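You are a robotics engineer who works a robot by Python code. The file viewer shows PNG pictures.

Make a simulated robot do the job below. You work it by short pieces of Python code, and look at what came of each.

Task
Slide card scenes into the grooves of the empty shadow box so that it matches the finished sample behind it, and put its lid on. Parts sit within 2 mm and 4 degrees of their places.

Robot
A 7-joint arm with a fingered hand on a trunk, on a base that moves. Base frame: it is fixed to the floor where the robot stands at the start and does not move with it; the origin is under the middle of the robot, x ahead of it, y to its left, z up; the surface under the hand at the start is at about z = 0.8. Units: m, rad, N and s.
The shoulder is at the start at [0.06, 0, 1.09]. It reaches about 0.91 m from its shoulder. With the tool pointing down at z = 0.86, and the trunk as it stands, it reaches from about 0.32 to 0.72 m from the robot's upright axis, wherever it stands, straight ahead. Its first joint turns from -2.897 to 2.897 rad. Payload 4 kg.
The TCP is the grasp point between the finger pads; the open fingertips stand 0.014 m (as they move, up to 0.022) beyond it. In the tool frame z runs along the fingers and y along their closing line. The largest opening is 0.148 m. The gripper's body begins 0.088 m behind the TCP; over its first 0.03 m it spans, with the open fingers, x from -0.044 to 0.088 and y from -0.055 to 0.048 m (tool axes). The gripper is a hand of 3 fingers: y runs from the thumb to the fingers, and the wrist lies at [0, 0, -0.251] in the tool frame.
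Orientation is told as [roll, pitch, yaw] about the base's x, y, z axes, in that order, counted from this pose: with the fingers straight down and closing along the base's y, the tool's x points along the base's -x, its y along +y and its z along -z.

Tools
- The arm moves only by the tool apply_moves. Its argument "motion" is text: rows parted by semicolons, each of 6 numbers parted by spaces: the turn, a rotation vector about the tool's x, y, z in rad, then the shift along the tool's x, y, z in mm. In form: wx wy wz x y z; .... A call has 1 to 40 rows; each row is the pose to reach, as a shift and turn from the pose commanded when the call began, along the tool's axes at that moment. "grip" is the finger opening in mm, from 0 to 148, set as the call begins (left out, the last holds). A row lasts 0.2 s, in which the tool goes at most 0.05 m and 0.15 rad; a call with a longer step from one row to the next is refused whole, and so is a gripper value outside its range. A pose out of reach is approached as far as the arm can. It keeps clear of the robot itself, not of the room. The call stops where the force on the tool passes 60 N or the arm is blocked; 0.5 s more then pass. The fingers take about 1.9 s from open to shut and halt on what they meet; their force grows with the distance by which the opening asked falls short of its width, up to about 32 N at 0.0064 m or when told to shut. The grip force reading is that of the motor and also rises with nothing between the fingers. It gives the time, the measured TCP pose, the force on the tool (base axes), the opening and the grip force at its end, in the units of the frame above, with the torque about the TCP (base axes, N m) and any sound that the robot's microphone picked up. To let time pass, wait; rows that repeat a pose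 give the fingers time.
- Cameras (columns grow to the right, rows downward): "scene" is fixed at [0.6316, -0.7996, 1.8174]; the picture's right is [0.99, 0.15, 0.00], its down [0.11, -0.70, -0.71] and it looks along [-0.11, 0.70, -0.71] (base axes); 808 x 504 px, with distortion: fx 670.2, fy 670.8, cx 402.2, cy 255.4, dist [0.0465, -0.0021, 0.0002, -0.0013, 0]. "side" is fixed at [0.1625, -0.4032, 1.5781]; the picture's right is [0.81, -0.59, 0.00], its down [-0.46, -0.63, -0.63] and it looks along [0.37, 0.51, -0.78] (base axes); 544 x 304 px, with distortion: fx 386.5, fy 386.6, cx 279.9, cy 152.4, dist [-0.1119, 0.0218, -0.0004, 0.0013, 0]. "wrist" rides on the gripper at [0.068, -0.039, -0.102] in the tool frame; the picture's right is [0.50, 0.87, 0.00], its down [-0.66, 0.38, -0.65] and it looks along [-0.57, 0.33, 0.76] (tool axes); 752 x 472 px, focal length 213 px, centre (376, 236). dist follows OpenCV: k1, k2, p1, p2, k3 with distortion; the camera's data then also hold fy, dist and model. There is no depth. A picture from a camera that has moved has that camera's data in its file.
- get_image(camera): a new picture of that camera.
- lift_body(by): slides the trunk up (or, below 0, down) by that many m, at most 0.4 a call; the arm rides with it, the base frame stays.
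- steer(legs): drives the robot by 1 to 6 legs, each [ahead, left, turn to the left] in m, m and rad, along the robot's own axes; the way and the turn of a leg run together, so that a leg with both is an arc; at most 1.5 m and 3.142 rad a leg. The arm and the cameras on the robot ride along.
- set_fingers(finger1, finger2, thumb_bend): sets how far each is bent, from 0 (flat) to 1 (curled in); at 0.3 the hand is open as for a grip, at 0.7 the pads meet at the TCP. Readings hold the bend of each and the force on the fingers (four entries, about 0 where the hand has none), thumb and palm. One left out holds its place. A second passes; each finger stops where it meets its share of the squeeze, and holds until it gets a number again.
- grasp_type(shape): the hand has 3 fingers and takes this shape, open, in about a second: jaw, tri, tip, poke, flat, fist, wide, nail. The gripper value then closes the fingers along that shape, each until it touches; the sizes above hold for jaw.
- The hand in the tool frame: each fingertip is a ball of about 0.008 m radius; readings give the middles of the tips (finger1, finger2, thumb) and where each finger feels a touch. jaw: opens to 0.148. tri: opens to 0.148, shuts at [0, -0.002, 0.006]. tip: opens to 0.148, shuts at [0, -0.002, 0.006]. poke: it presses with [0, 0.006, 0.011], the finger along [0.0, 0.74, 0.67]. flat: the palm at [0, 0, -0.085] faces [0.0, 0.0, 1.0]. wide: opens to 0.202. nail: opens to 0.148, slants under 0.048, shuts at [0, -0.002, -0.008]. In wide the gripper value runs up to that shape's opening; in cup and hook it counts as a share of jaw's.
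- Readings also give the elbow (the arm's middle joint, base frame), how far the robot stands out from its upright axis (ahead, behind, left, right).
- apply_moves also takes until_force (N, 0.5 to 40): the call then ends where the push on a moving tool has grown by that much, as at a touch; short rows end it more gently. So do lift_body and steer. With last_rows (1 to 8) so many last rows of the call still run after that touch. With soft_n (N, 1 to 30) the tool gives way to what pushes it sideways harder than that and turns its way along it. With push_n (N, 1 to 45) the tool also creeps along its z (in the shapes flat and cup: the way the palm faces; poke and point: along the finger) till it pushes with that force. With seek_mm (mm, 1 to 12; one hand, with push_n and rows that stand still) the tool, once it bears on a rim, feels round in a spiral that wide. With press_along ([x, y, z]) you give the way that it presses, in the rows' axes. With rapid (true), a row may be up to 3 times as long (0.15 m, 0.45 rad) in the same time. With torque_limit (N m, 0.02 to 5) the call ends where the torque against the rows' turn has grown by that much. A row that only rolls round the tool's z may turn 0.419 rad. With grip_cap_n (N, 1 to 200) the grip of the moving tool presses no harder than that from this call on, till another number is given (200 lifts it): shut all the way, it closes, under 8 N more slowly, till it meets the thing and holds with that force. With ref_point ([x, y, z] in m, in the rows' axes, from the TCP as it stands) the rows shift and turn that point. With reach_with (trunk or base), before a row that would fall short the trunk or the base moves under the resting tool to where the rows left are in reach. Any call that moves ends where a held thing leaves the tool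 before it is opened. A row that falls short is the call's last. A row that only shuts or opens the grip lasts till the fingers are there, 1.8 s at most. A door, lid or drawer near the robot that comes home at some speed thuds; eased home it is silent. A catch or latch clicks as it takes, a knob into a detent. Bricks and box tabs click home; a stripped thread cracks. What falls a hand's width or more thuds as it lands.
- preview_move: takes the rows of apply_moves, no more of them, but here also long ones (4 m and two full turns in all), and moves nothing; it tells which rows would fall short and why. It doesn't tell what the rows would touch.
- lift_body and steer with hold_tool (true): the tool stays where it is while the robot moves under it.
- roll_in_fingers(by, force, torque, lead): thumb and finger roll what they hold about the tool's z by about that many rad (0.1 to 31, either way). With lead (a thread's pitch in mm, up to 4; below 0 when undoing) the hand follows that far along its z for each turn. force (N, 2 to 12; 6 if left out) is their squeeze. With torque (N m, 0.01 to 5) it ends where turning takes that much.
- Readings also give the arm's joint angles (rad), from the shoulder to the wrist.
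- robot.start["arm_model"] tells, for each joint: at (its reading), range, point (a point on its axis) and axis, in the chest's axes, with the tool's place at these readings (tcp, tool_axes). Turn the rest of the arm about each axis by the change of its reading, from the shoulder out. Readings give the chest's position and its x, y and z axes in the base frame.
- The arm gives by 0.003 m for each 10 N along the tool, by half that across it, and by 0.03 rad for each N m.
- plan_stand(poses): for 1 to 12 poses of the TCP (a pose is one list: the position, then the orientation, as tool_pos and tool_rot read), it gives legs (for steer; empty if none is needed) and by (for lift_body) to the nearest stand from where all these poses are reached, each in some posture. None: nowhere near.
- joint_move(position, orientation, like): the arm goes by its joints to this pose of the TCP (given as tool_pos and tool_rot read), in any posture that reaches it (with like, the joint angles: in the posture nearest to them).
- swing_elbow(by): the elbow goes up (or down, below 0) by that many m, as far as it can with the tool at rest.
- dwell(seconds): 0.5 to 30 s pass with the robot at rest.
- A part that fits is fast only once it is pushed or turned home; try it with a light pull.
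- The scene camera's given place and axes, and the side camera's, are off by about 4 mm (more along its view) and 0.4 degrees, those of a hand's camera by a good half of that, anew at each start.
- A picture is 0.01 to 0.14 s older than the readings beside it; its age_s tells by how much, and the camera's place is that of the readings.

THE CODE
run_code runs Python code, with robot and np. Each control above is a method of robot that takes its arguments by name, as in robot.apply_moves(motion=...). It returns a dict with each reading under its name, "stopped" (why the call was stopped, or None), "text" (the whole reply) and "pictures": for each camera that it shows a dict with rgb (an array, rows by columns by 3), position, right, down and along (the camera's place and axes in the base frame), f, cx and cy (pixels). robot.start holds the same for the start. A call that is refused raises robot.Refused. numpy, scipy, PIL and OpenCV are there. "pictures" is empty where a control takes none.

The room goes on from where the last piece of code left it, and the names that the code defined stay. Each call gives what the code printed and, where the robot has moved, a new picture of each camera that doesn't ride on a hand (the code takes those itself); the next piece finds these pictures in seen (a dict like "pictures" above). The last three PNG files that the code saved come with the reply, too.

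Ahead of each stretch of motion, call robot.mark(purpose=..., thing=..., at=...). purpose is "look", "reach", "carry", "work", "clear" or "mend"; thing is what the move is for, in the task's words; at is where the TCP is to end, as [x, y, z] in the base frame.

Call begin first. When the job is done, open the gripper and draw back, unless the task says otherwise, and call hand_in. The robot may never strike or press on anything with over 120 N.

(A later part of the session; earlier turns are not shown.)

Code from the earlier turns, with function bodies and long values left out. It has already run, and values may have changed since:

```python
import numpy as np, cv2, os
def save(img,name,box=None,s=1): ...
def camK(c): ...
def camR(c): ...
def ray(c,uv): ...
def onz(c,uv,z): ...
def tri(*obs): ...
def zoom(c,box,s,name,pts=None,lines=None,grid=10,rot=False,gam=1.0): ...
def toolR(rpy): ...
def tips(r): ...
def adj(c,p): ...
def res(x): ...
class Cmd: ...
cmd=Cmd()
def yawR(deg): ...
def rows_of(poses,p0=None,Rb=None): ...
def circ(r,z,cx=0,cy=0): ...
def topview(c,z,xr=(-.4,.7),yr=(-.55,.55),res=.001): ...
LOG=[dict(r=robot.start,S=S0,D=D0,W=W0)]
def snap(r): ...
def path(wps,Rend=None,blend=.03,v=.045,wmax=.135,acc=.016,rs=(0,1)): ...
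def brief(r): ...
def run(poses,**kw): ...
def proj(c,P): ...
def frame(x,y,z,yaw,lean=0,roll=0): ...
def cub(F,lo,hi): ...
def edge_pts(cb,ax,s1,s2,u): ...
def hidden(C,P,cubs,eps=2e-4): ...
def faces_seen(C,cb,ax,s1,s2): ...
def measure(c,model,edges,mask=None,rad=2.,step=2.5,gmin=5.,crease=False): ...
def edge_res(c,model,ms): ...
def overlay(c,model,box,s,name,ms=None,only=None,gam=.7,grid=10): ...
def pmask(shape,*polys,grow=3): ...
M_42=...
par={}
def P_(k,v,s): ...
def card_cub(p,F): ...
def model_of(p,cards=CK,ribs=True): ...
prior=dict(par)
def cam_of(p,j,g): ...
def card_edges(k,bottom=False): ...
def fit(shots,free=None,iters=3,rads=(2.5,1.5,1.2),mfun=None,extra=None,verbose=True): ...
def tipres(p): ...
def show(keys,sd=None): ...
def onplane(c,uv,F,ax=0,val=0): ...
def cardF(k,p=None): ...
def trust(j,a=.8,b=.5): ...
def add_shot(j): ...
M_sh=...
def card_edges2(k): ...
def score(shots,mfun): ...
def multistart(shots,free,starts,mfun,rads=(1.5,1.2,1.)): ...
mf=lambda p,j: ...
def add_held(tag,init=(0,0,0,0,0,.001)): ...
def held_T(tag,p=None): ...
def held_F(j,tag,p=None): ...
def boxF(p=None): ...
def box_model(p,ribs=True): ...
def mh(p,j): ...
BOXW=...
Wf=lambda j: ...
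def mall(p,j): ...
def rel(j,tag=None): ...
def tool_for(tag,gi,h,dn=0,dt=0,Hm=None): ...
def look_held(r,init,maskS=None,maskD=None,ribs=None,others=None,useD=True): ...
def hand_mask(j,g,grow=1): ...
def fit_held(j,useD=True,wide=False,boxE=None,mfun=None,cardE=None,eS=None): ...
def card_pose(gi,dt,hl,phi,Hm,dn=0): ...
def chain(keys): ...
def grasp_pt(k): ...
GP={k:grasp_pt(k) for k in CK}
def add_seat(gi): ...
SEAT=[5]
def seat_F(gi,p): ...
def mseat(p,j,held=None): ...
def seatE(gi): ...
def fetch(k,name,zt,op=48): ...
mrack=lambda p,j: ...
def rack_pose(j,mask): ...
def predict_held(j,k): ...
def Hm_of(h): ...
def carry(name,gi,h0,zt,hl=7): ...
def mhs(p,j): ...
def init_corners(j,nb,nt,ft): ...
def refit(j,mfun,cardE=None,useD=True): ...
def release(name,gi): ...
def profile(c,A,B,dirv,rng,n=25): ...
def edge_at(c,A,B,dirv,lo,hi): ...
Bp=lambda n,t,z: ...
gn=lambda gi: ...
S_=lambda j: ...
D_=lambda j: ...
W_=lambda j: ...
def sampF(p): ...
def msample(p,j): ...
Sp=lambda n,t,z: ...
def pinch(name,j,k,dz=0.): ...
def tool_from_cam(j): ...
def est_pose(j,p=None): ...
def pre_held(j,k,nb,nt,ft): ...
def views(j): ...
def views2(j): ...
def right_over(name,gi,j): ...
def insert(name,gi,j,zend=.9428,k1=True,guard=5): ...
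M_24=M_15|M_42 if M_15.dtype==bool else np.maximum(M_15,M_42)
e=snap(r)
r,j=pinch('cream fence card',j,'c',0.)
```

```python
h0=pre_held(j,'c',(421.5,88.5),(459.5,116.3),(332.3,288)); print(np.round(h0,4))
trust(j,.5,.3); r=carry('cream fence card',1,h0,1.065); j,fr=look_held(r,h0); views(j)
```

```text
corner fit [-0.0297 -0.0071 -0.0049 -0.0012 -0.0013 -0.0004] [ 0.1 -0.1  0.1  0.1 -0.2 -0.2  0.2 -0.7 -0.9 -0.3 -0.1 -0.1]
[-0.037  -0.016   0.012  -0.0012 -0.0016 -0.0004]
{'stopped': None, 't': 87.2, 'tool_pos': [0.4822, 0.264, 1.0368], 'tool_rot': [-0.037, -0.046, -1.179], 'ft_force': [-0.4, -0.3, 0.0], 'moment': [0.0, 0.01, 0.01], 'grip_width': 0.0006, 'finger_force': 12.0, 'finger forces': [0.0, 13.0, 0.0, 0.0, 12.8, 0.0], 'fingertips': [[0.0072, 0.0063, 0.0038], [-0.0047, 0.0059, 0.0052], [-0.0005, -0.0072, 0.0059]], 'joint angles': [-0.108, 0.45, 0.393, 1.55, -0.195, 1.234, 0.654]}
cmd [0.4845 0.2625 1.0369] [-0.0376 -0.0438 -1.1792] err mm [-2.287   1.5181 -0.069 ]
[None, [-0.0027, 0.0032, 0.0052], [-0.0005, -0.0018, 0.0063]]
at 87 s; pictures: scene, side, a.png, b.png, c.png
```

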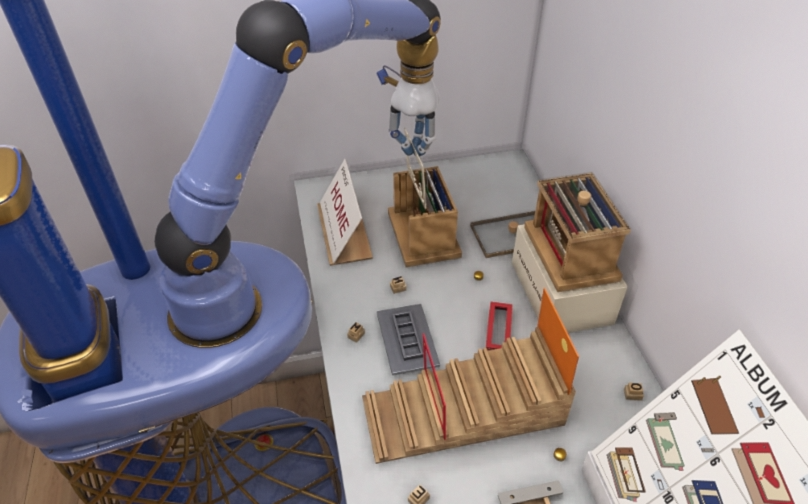

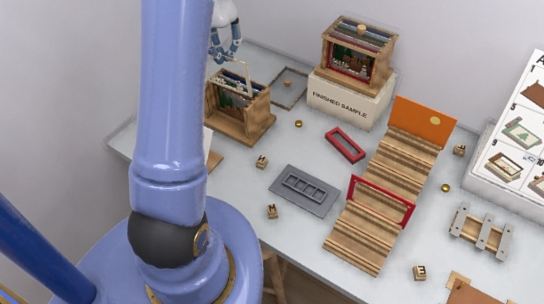

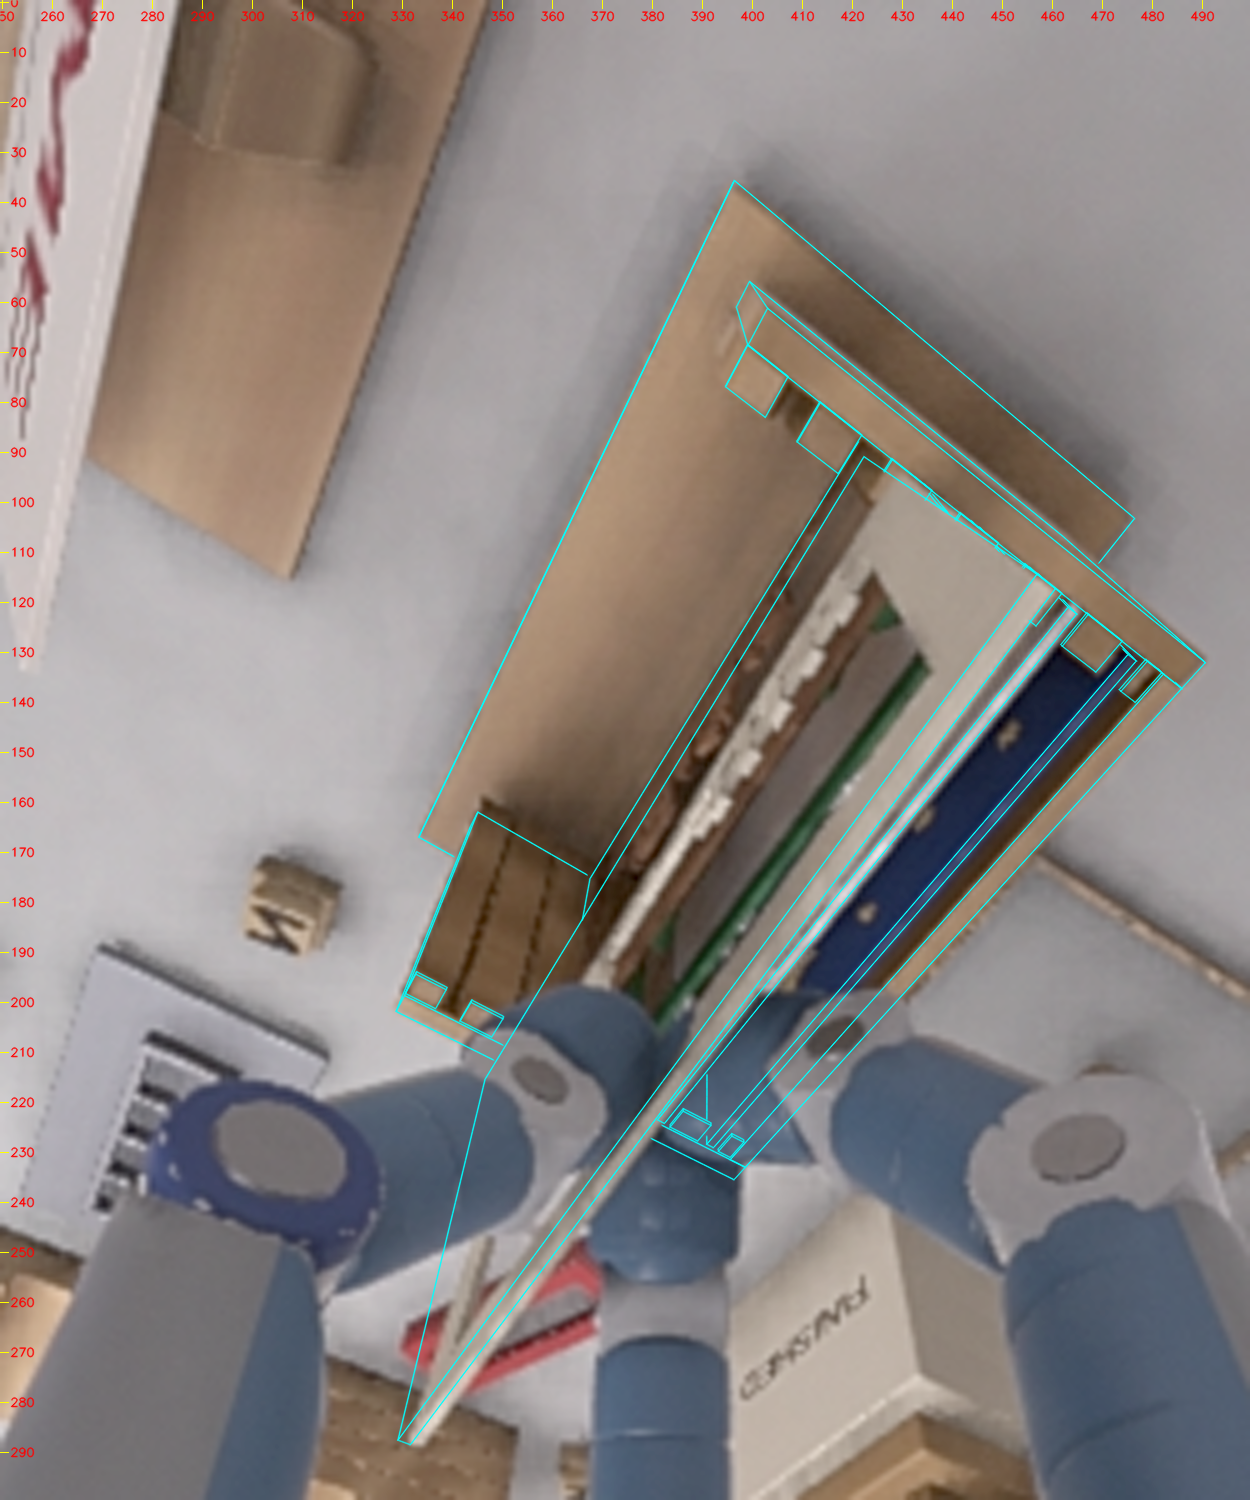

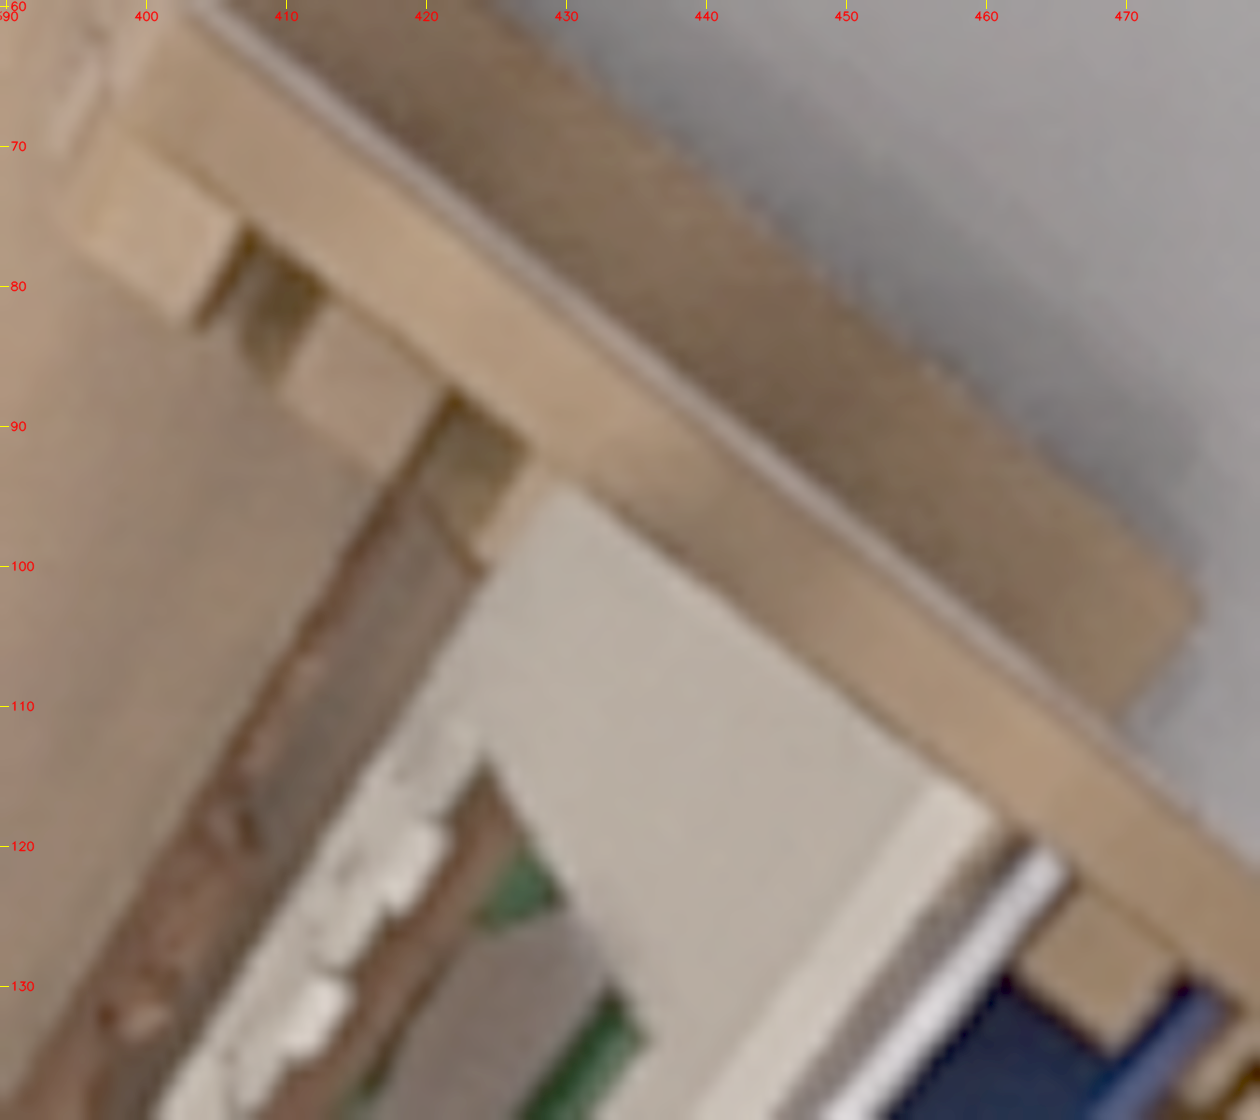

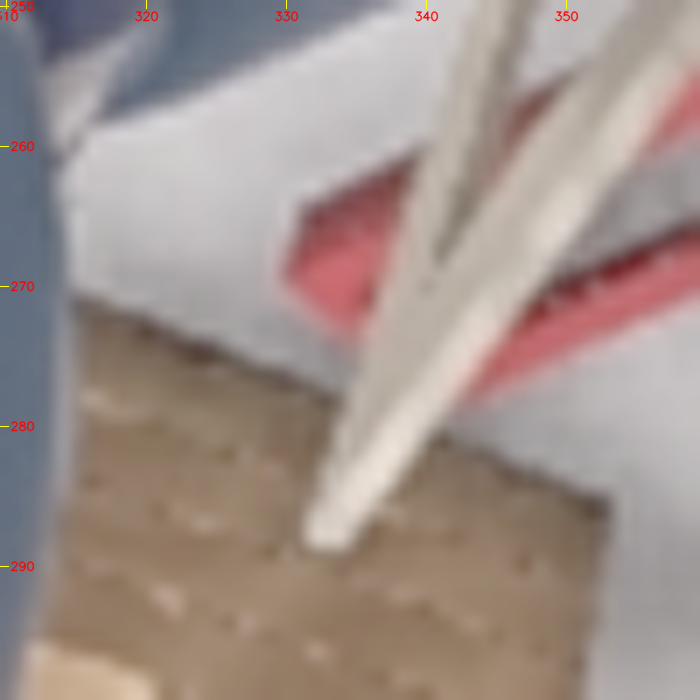

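```python
init_corners(j,(429.3,93.7),(460.7,118.5),(332.8,288.6)); refit(j,mhs); views2(j)
for jj in (5,14,20,25,26): show(['H%d_%d'%(jj,i) for i in range(6)])
```

```text
corner fit [-0.0936 -0.0019 -0.0035 -0.0015 -0.0007 -0.001 ] [-0.4  0.3  0.3 -0.1 -0.4 -0.2 -1.4  1.4 -1.5 -0.1  0.9 -0.3]
33 W 373 median px 0.07
33 S 54 median px 0.10
33 D 45 median px 0.14
H33_0 -0.0926±0.0012; H33_1 -0.0008±0.0020; H33_2 -0.0048±0.0011; H33_3 -0.0014±0.0001; H33_4 -0.0006±0.0001; H33_5 -0.0000±0.0004; W33_0 0.0002±0.0010; W33_1 -0.0004±0.0009; W33_2 0.0018±0.0009; W33_3 -0.0002±0.0001; W33_4 -0.0011±0.0001; W33_5 0.0007±0.0002
in box frame, mm: lower left [-18.72  70.7    8.03] lower right [-16.   -69.13  14.41] top mid [-23.19   5.33 113.44] yaw,lean,roll [ 0.022  -0.056  -0.0457] grooves [-37.7 -22.8  -7.8   7.1  22.1  37. ]
est-cmd mm [-1.7258  0.6268  0.363 ] rot [-0.0005 -0.0015  0.003 ]
H5_0 -0.0371; H5_1 -0.0128; H5_2 0.0036; H5_3 0.0014; H5_4 -0.0018; H5_5 0.0017
H14_0 -0.0173; H14_1 -0.0198; H14_2 0.0196; H14_3 -0.0026; H14_4 -0.0018; H14_5 -0.0013
H20_0 -0.0560; H20_1 -0.0193; H20_2 0.0136; H20_3 -0.0004; H20_4 -0.0018; H20_5 0.0011
H25_0 -0.1107; H25_1 -0.0021; H25_2 0.0147; H25_3 -0.0016; H25_4 -0.0014; H25_5 -0.0001
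H26_0 -0.1096; H26_1 -0.0059; H26_2 0.0146; H26_3 -0.0014; H26_4 -0.0013; H26_5 -0.0000
at 87 s; pictures: a.png, b.png, c.png
```

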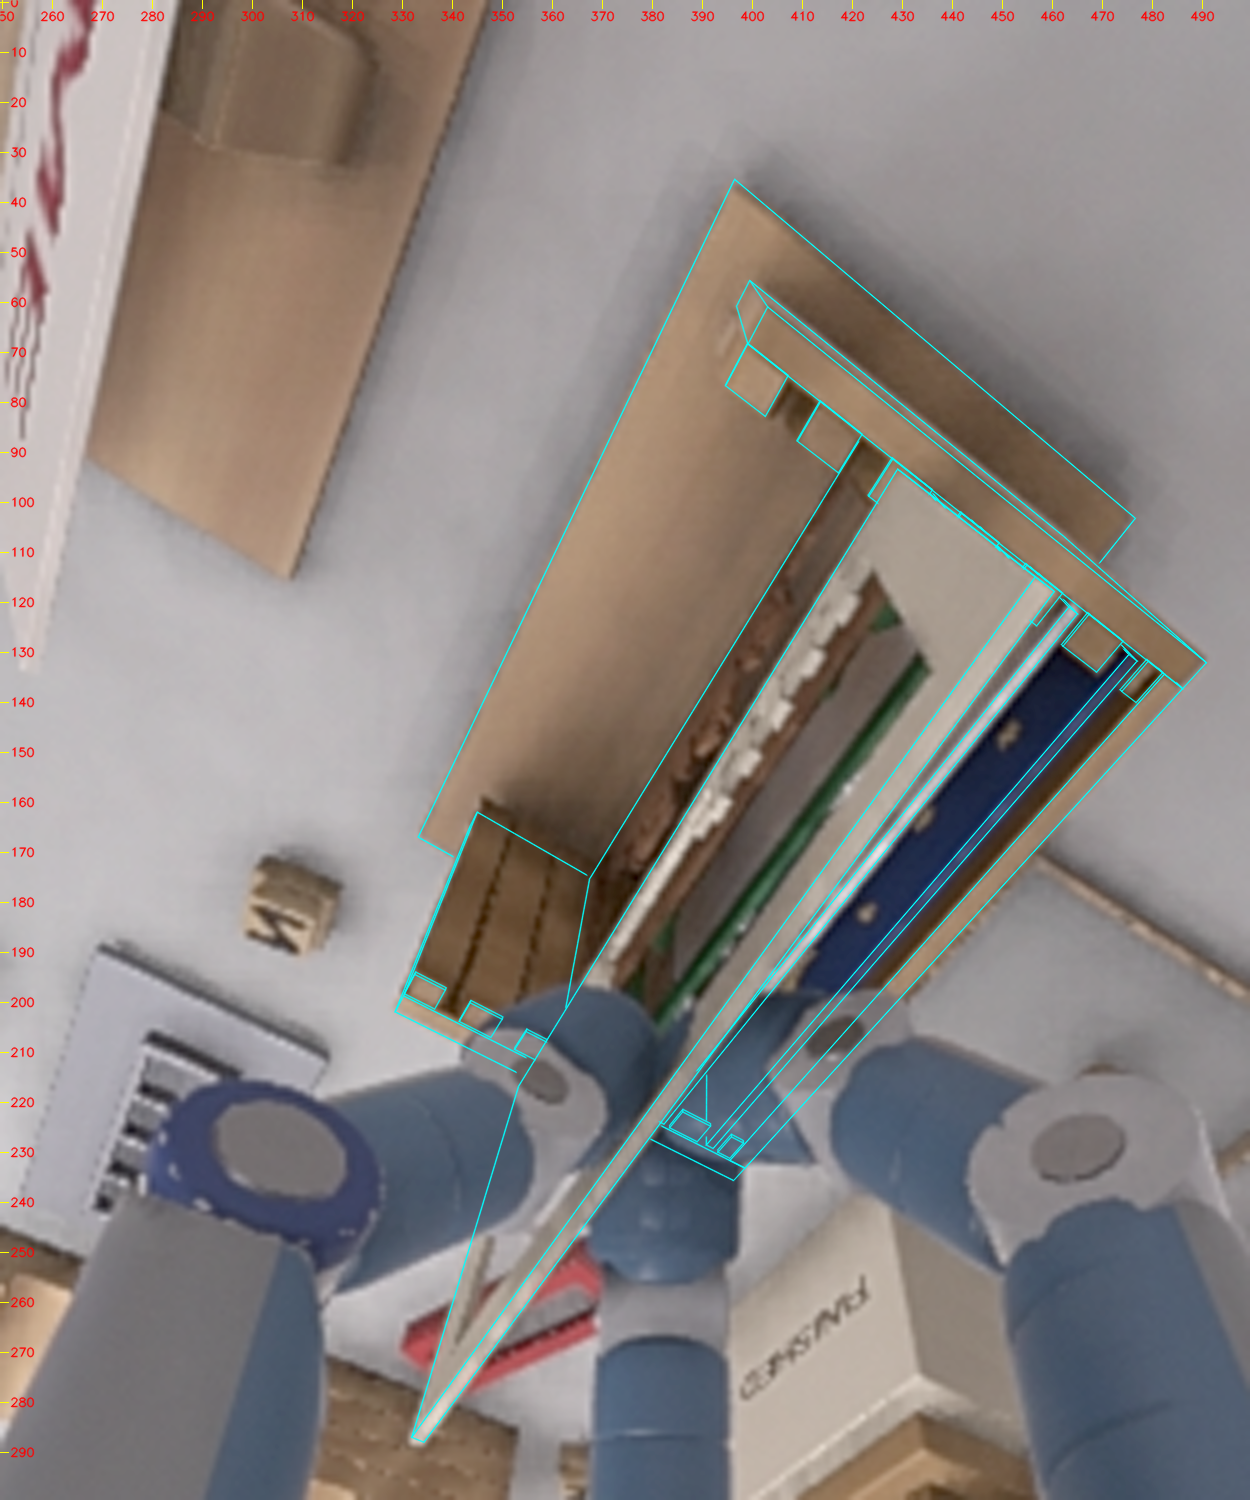

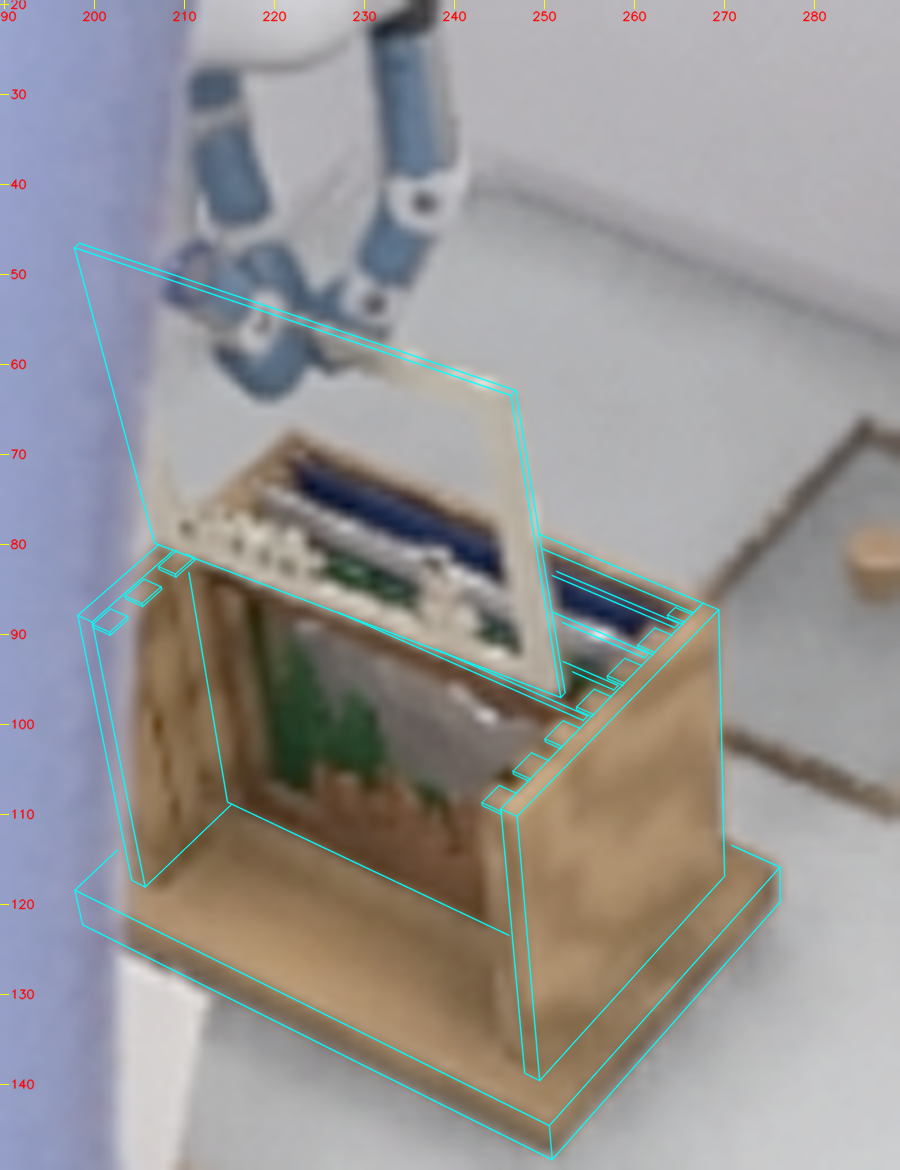

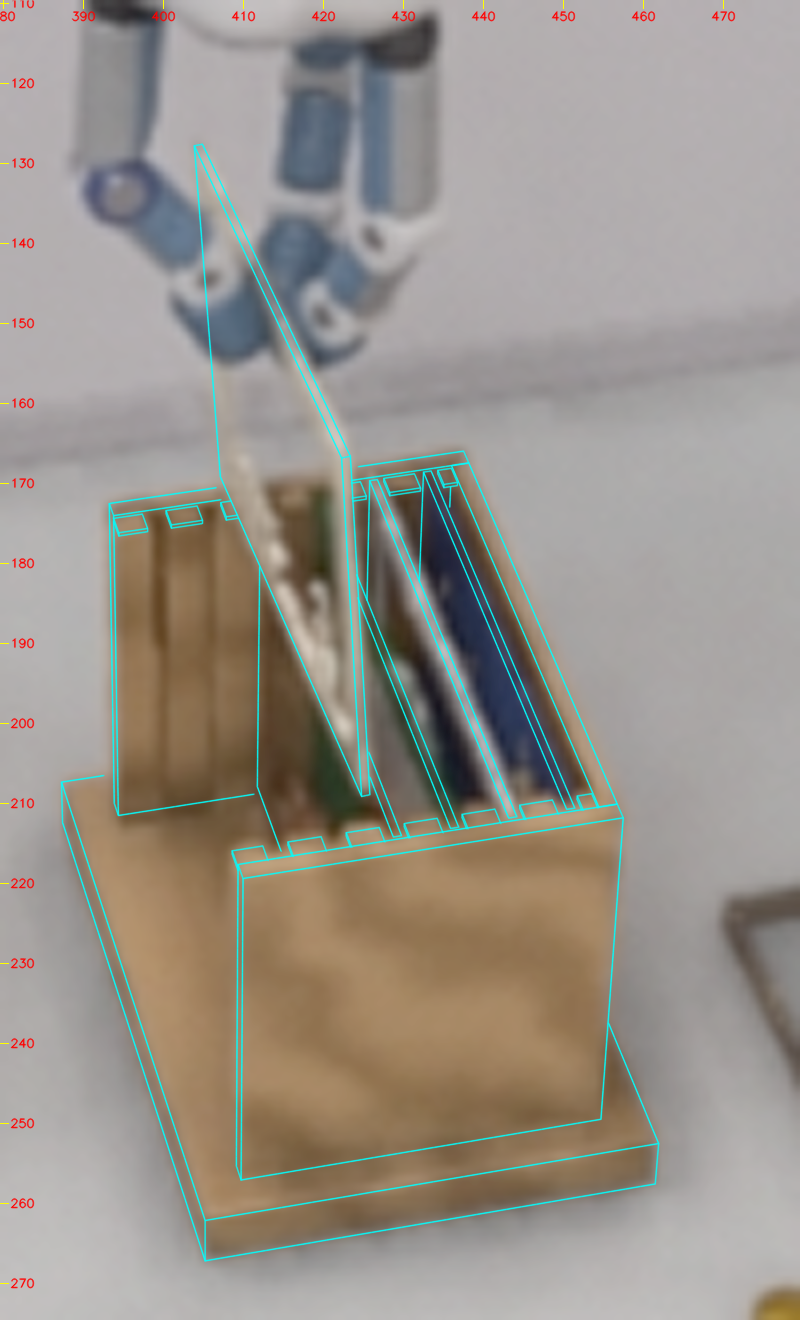

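```python
r,j=right_over('cream fence card',1,j); views2(j); zoom(LOG[j]['W'],(390,60,480,140),14,'b.png',gam=.55)
```

```text
{'stopped': None, 't': 88.4, 'tool_pos': [0.4826, 0.2619, 1.0328], 'tool_rot': [-0.088, -0.054, -1.199], 'ft_force': [1.5, 0.0, 0.1], 'moment': [-0.02, 0.0, 0.02], 'grip_width': 0.0006, 'finger_force': 11.6, 'finger forces': [0.0, 13.1, 0.0, 0.0, 12.9, 0.1], 'fingertips': [[0.0072, 0.0063, 0.0038], [-0.0047, 0.0059, 0.0052], [-0.0005, -0.0072, 0.0059]], 'joint angles': [-0.11, 0.49, 0.387, 1.504, -0.182, 1.286, 0.66]}
cmd [0.4835 0.2623 1.0332] [-0.0924 -0.0595 -1.1957] err mm [-0.9237 -0.4314 -0.439 ]
34 W 390 median px 0.09
34 S 51 median px 0.10
34 D 47 median px 0.12
H34_0 -0.0950±0.0012; H34_1 -0.0017±0.0020; H34_2 -0.0037±0.0011; H34_3 -0.0014±0.0001; H34_4 -0.0004±0.0001; H34_5 0.0003±0.0003; W34_0 0.0007±0.0010; W34_1 -0.0002±0.0010; W34_2 0.0014±0.0009; W34_3 -0.0011±0.0001; W34_4 -0.0001±0.0001; W34_5 0.0002±0.0002
in box frame, mm: lower left [-21.98  67.96   2.17] lower right [-22.42 -71.82   9.98] top mid [-22.95   3.79 108.41] yaw,lean,roll [-0.0027 -0.0075 -0.0558] grooves [-37.7 -22.8  -7.8   7.1  22.1  37. ]
est-cmd mm [-0.0419 -0.6728 -0.6947] rot [ 0.0067 -0.0028 -0.0018]
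at 88 s; pictures: scene, side, a.png, c.png, b.png
```

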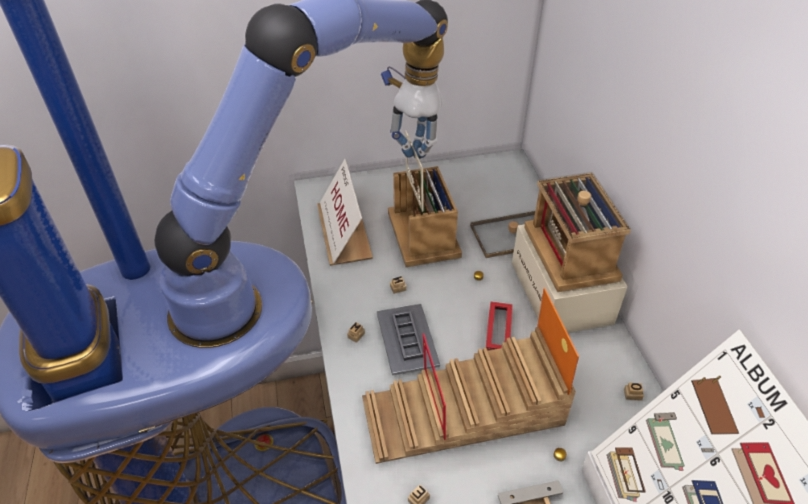

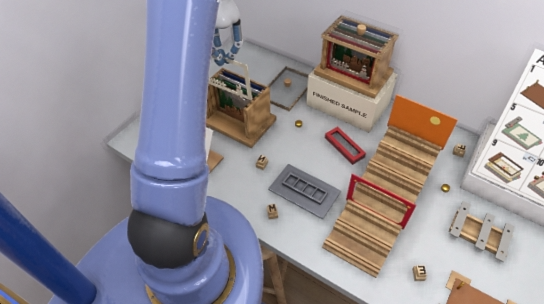

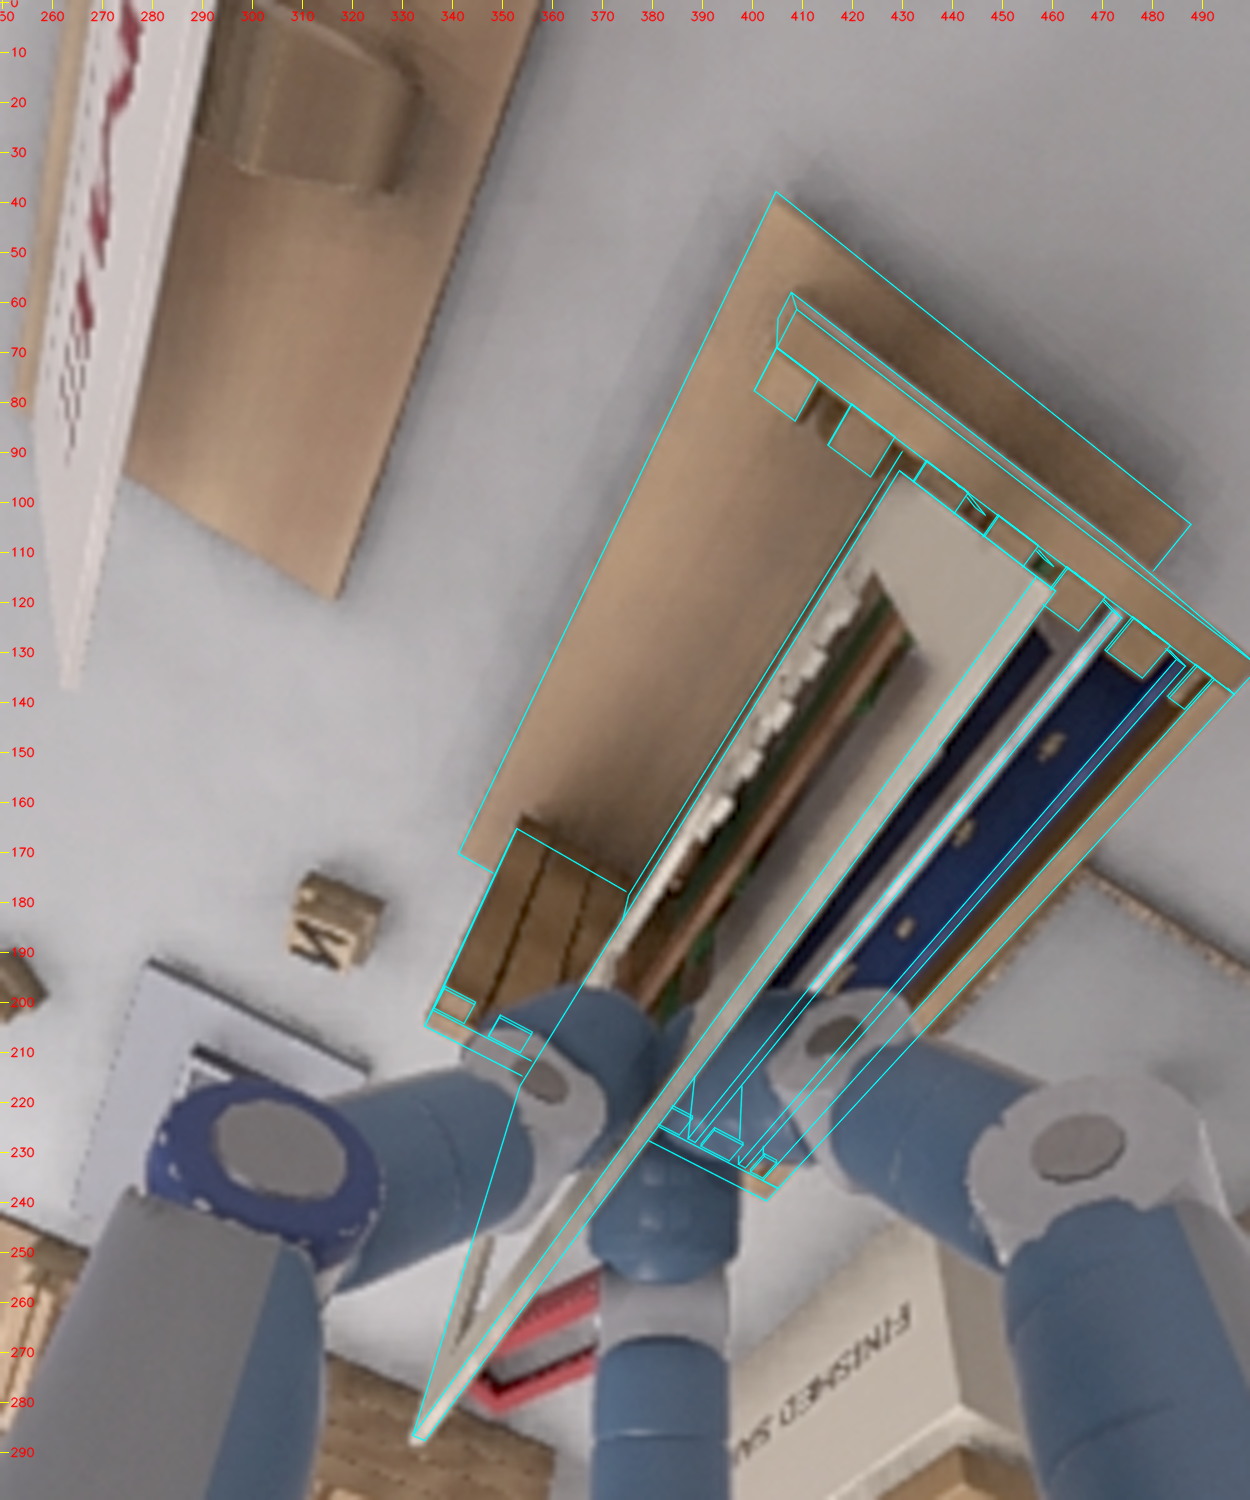

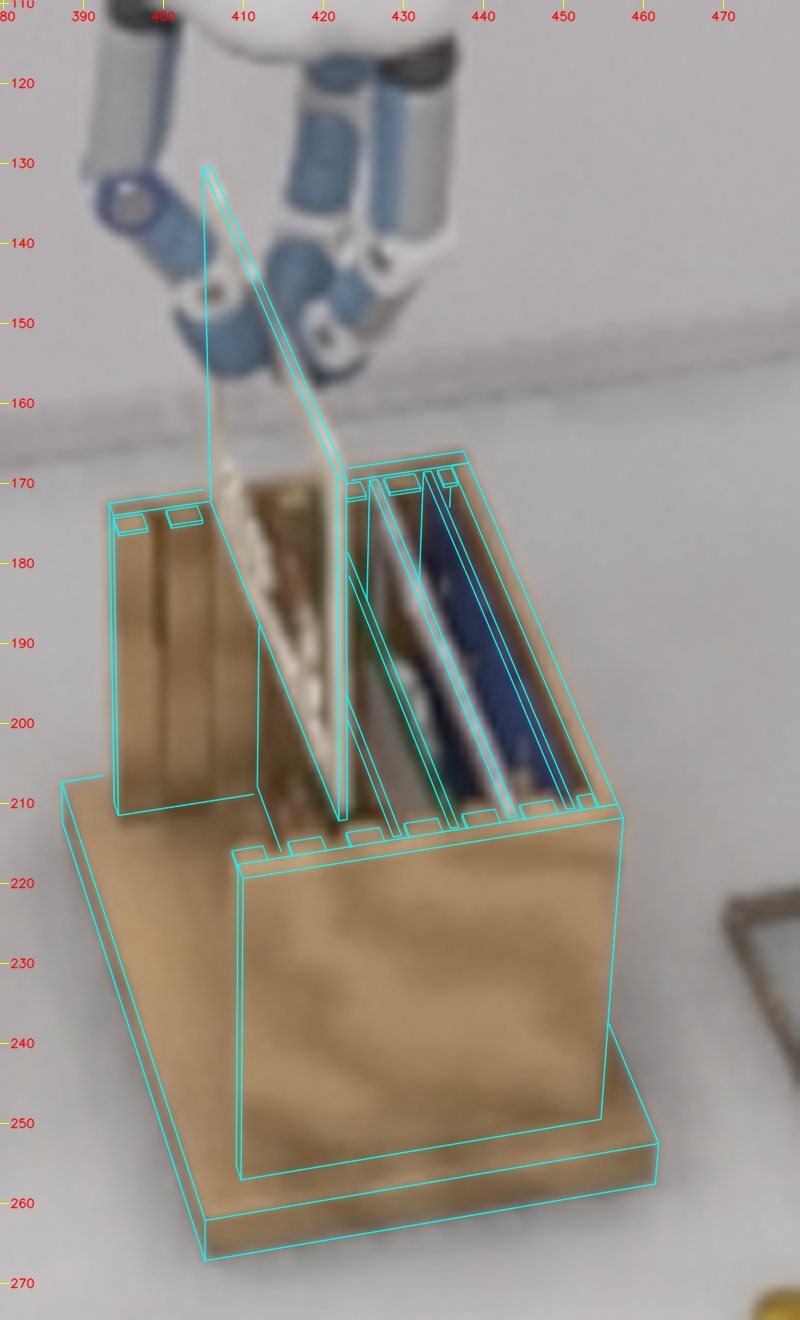

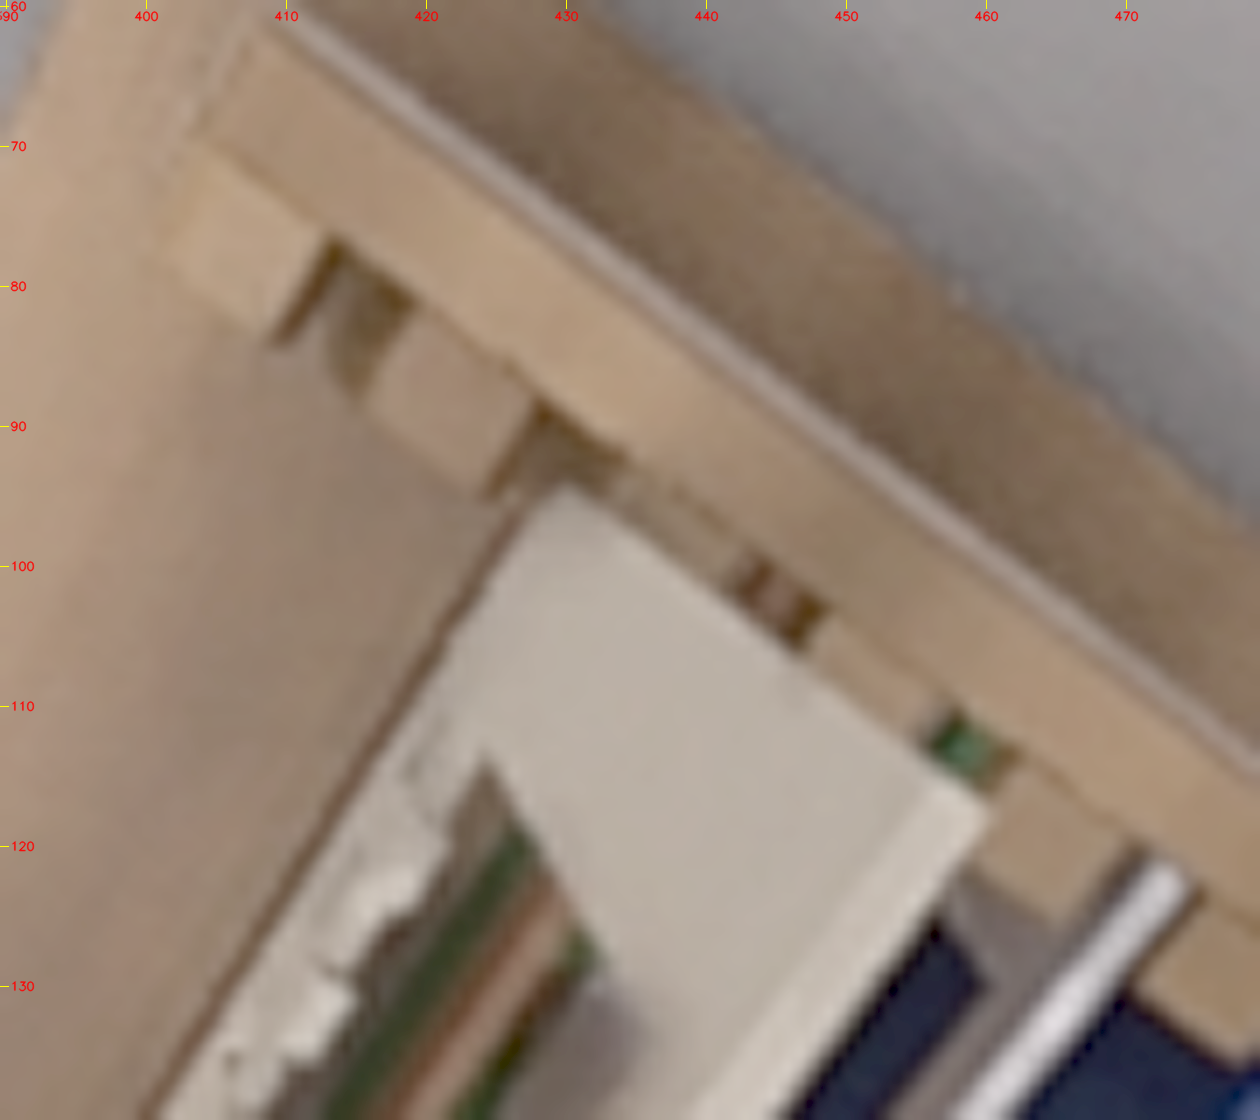

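```python
r=insert('cream fence card',1,j,zend=.9432,k1=False,guard=5)
e=snap(r); j=len(LOG)-1; add_shot(j)
zoom(e['W'],(220,0,520,300),4.5,'a.png',gam=.8)
zoom(e['D'],(190,40,290,150),10,'b.png',gam=.7)
```

```text
{'stopped': None, 't': 93.5, 'tool_pos': [0.484, 0.2589, 0.9437], 'tool_rot': [-0.095, -0.001, -1.199], 'ft_force': [-0.6, 0.1, -0.2], 'moment': [0.0, 0.01, -0.03], 'grip_width': 0.0006, 'finger_force': 11.9, 'finger forces': [0.0, 13.6, 0.0, 0.0, 13.0, 0.0], 'fingertips': [[0.0056, 0.0063, 0.004], [-0.0047, 0.0059, 0.0052], [-0.0005, -0.0072, 0.0059]], 'joint angles': [-0.086, 0.579, 0.367, 1.656, -0.176, 1.028, 0.635]}
cmd [0.4847 0.259  0.9432] [-0.095   0.0015 -1.1947] err mm [-0.699 -0.121  0.5  ]
at 94 s; pictures: scene, side, a.png, b.png
```

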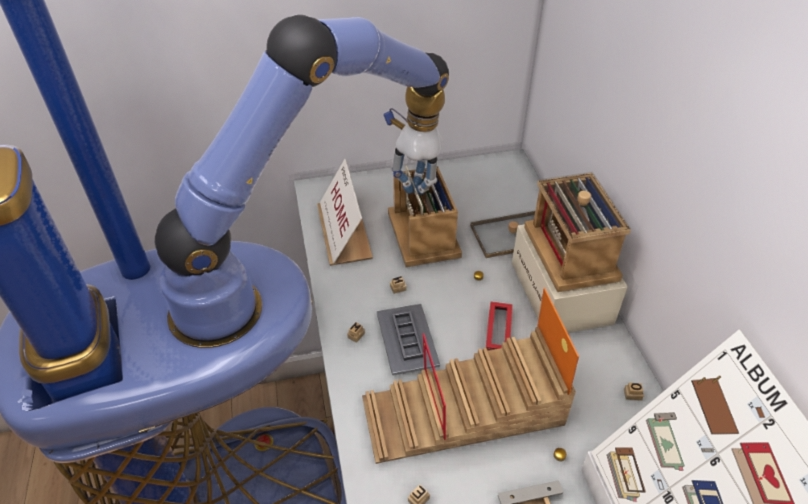

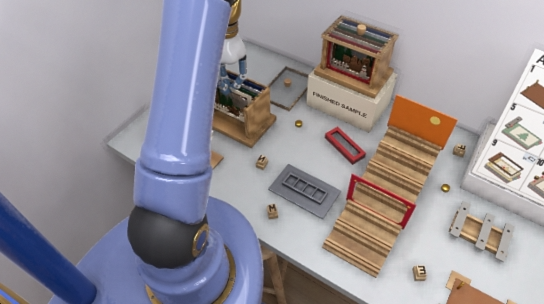

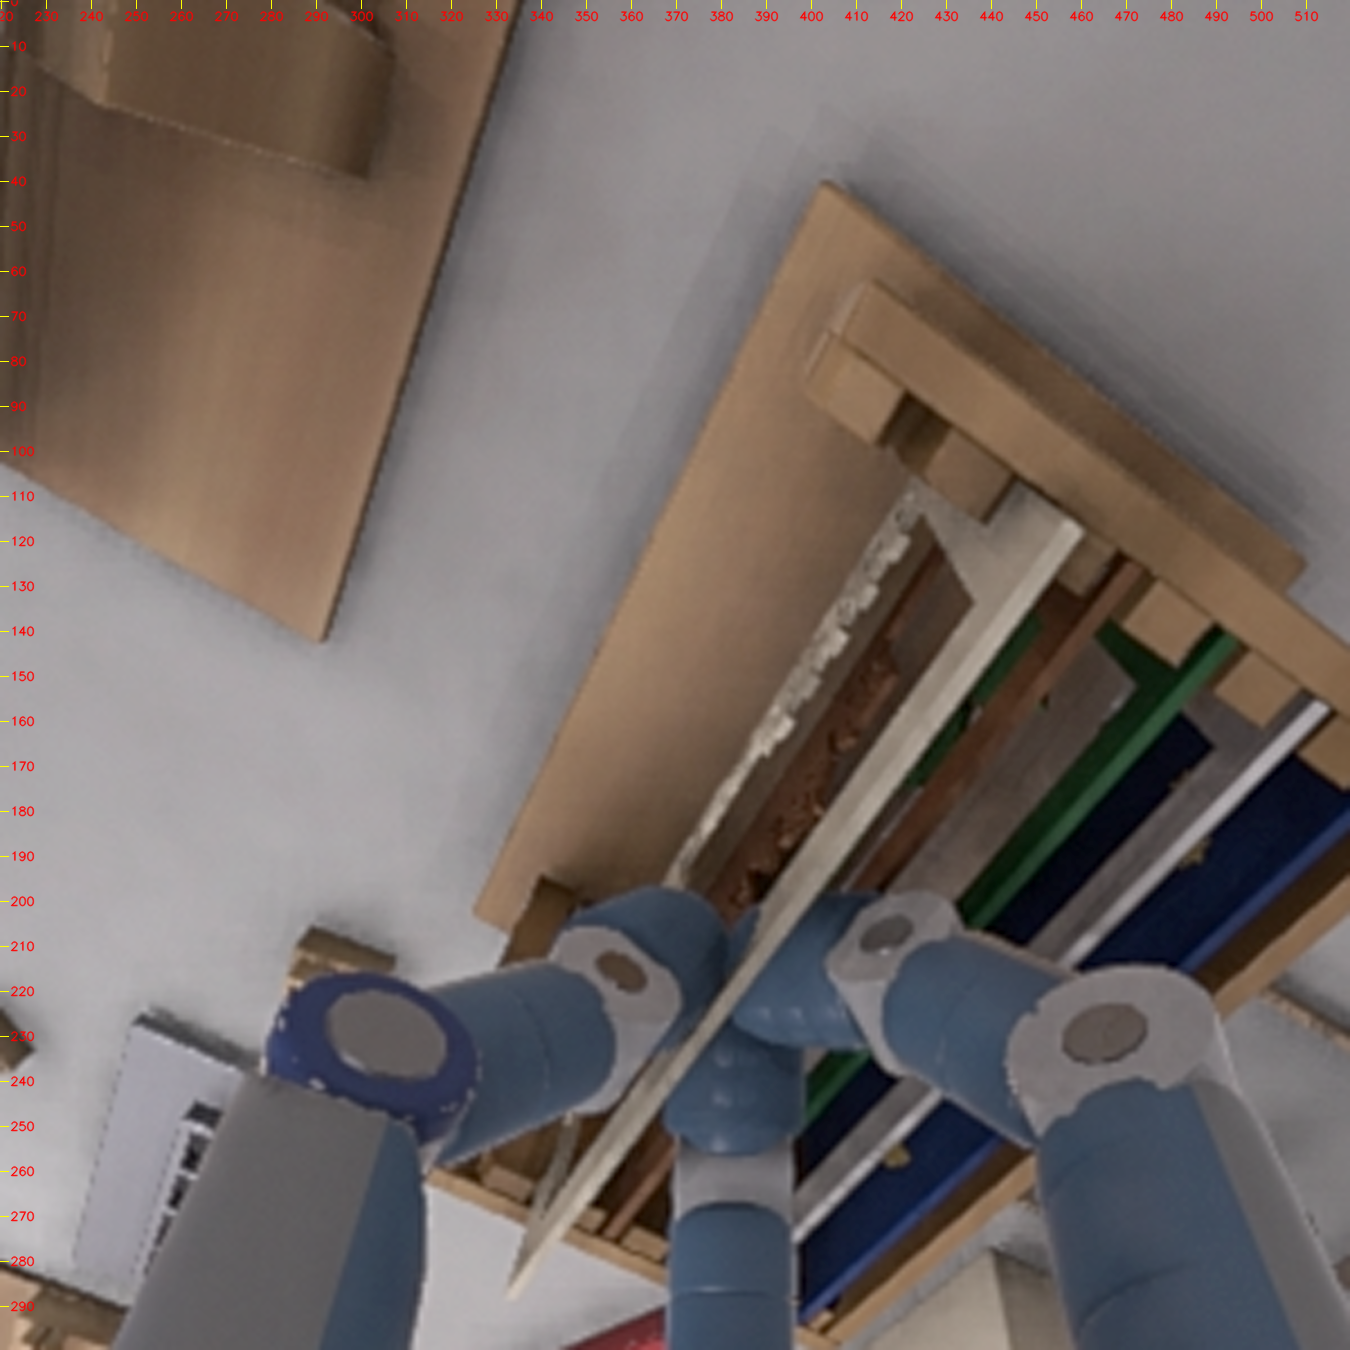

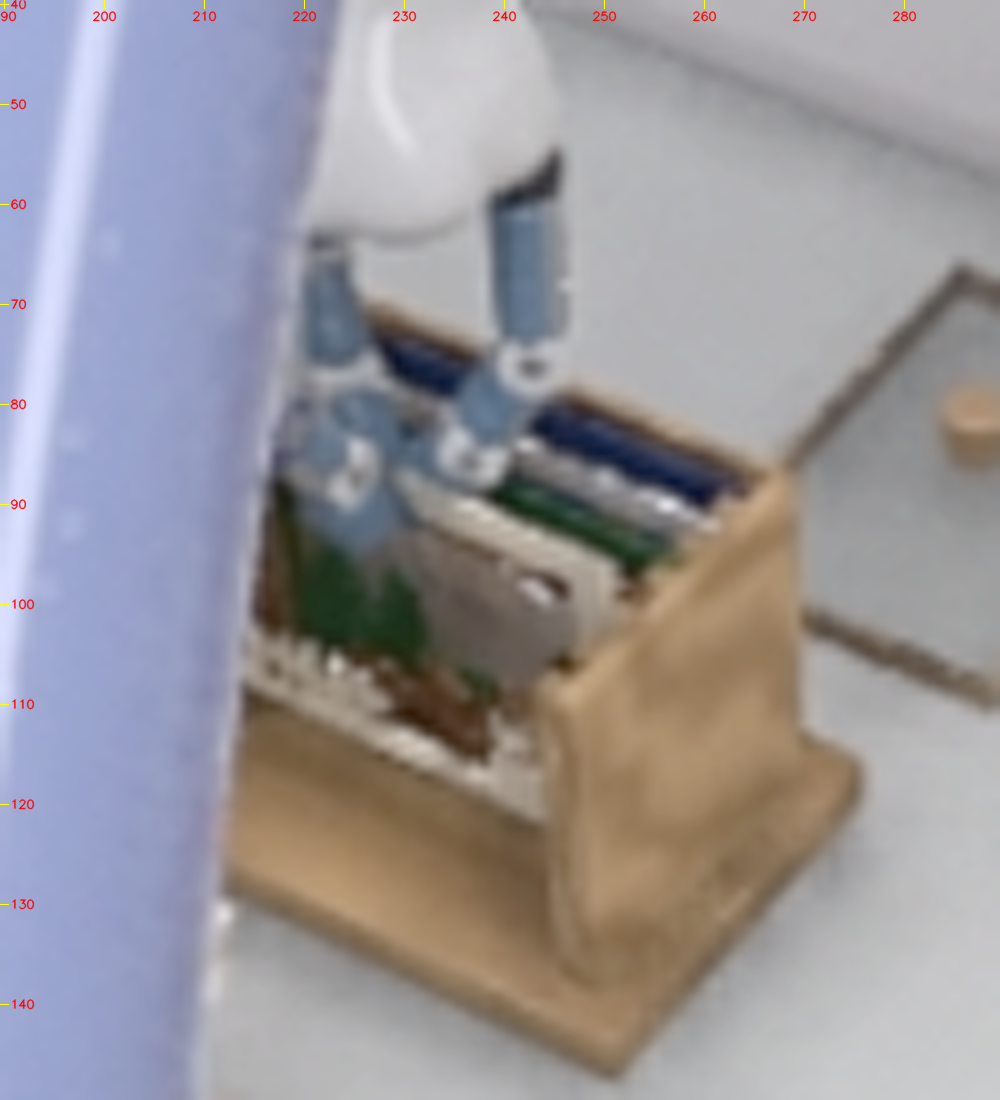

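```python
def release(name,gi,op=20):
    tgt=cmd.p+[0,0,.001]
    robot.mark(purpose='clear',thing=name,at=[float(v) for v in tgt])
    r=run([(tgt,cmd.R)],grip=op); brief(r)
    e=snap(r); j=len(LOG)-1; add_shot(j); ks=add_seat(gi); SEAT.append(gi); par[ks[2]]=prior[ks[2]]=-.0003
    MS,sd,s=multistart([(j,'W',BOXW,M_24)],Wf(j),[{Wf(j)[4]:a,Wf(j)[3]:b,Wf(j)[5]:c_} for a in(-.001,0,.001) for b in(-.001,0,.001) for c_ in(0,.001)],mseat,rads=(2.5,1.5,1.)); show(Wf(j))
    overlay(cam_of(par,j,'W'),mseat(par,j),(220,0,560,320),4,'a.png',grid=20)
    zoom(e['D'],(190,40,290,150),10,'b.png',gam=.7)
    zoom(e['W'],(305,235,395,300),14,'c.png',gam=.7)
    return r,j
r,j=release('cream fence card',1)
```

```text
{'stopped': None, 't': 94.2, 'tool_pos': [0.4859, 0.2595, 0.9446], 'tool_rot': [-0.095, -0.001, -1.199], 'ft_force': [1.0, -0.5, -0.5], 'moment': [-0.01, 0.02, 0.01], 'grip_width': 0.0021, 'finger_force': 0.1, 'finger forces': [0.0, 1.0, 0.0, 0.1, 0.5, 0.0], 'fingertips': [[0.0076, 0.0069, 0.0049], [-0.0056, 0.0069, 0.0063], [0.0001, -0.0088, 0.0067]], 'joint angles': [-0.086, 0.578, 0.367, 1.656, -0.176, 1.028, 0.635]}
cmd [0.4847 0.259  0.9442] [-0.095   0.0015 -1.1947] err mm [1.201 0.479 0.4  ]
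W36_0 0.0002; W36_1 0.0000; W36_2 0.0007; W36_3 0.0002; W36_4 0.0000; W36_5 0.0015
at 95 s; pictures: scene, side, a.png, b.png, c.png
```

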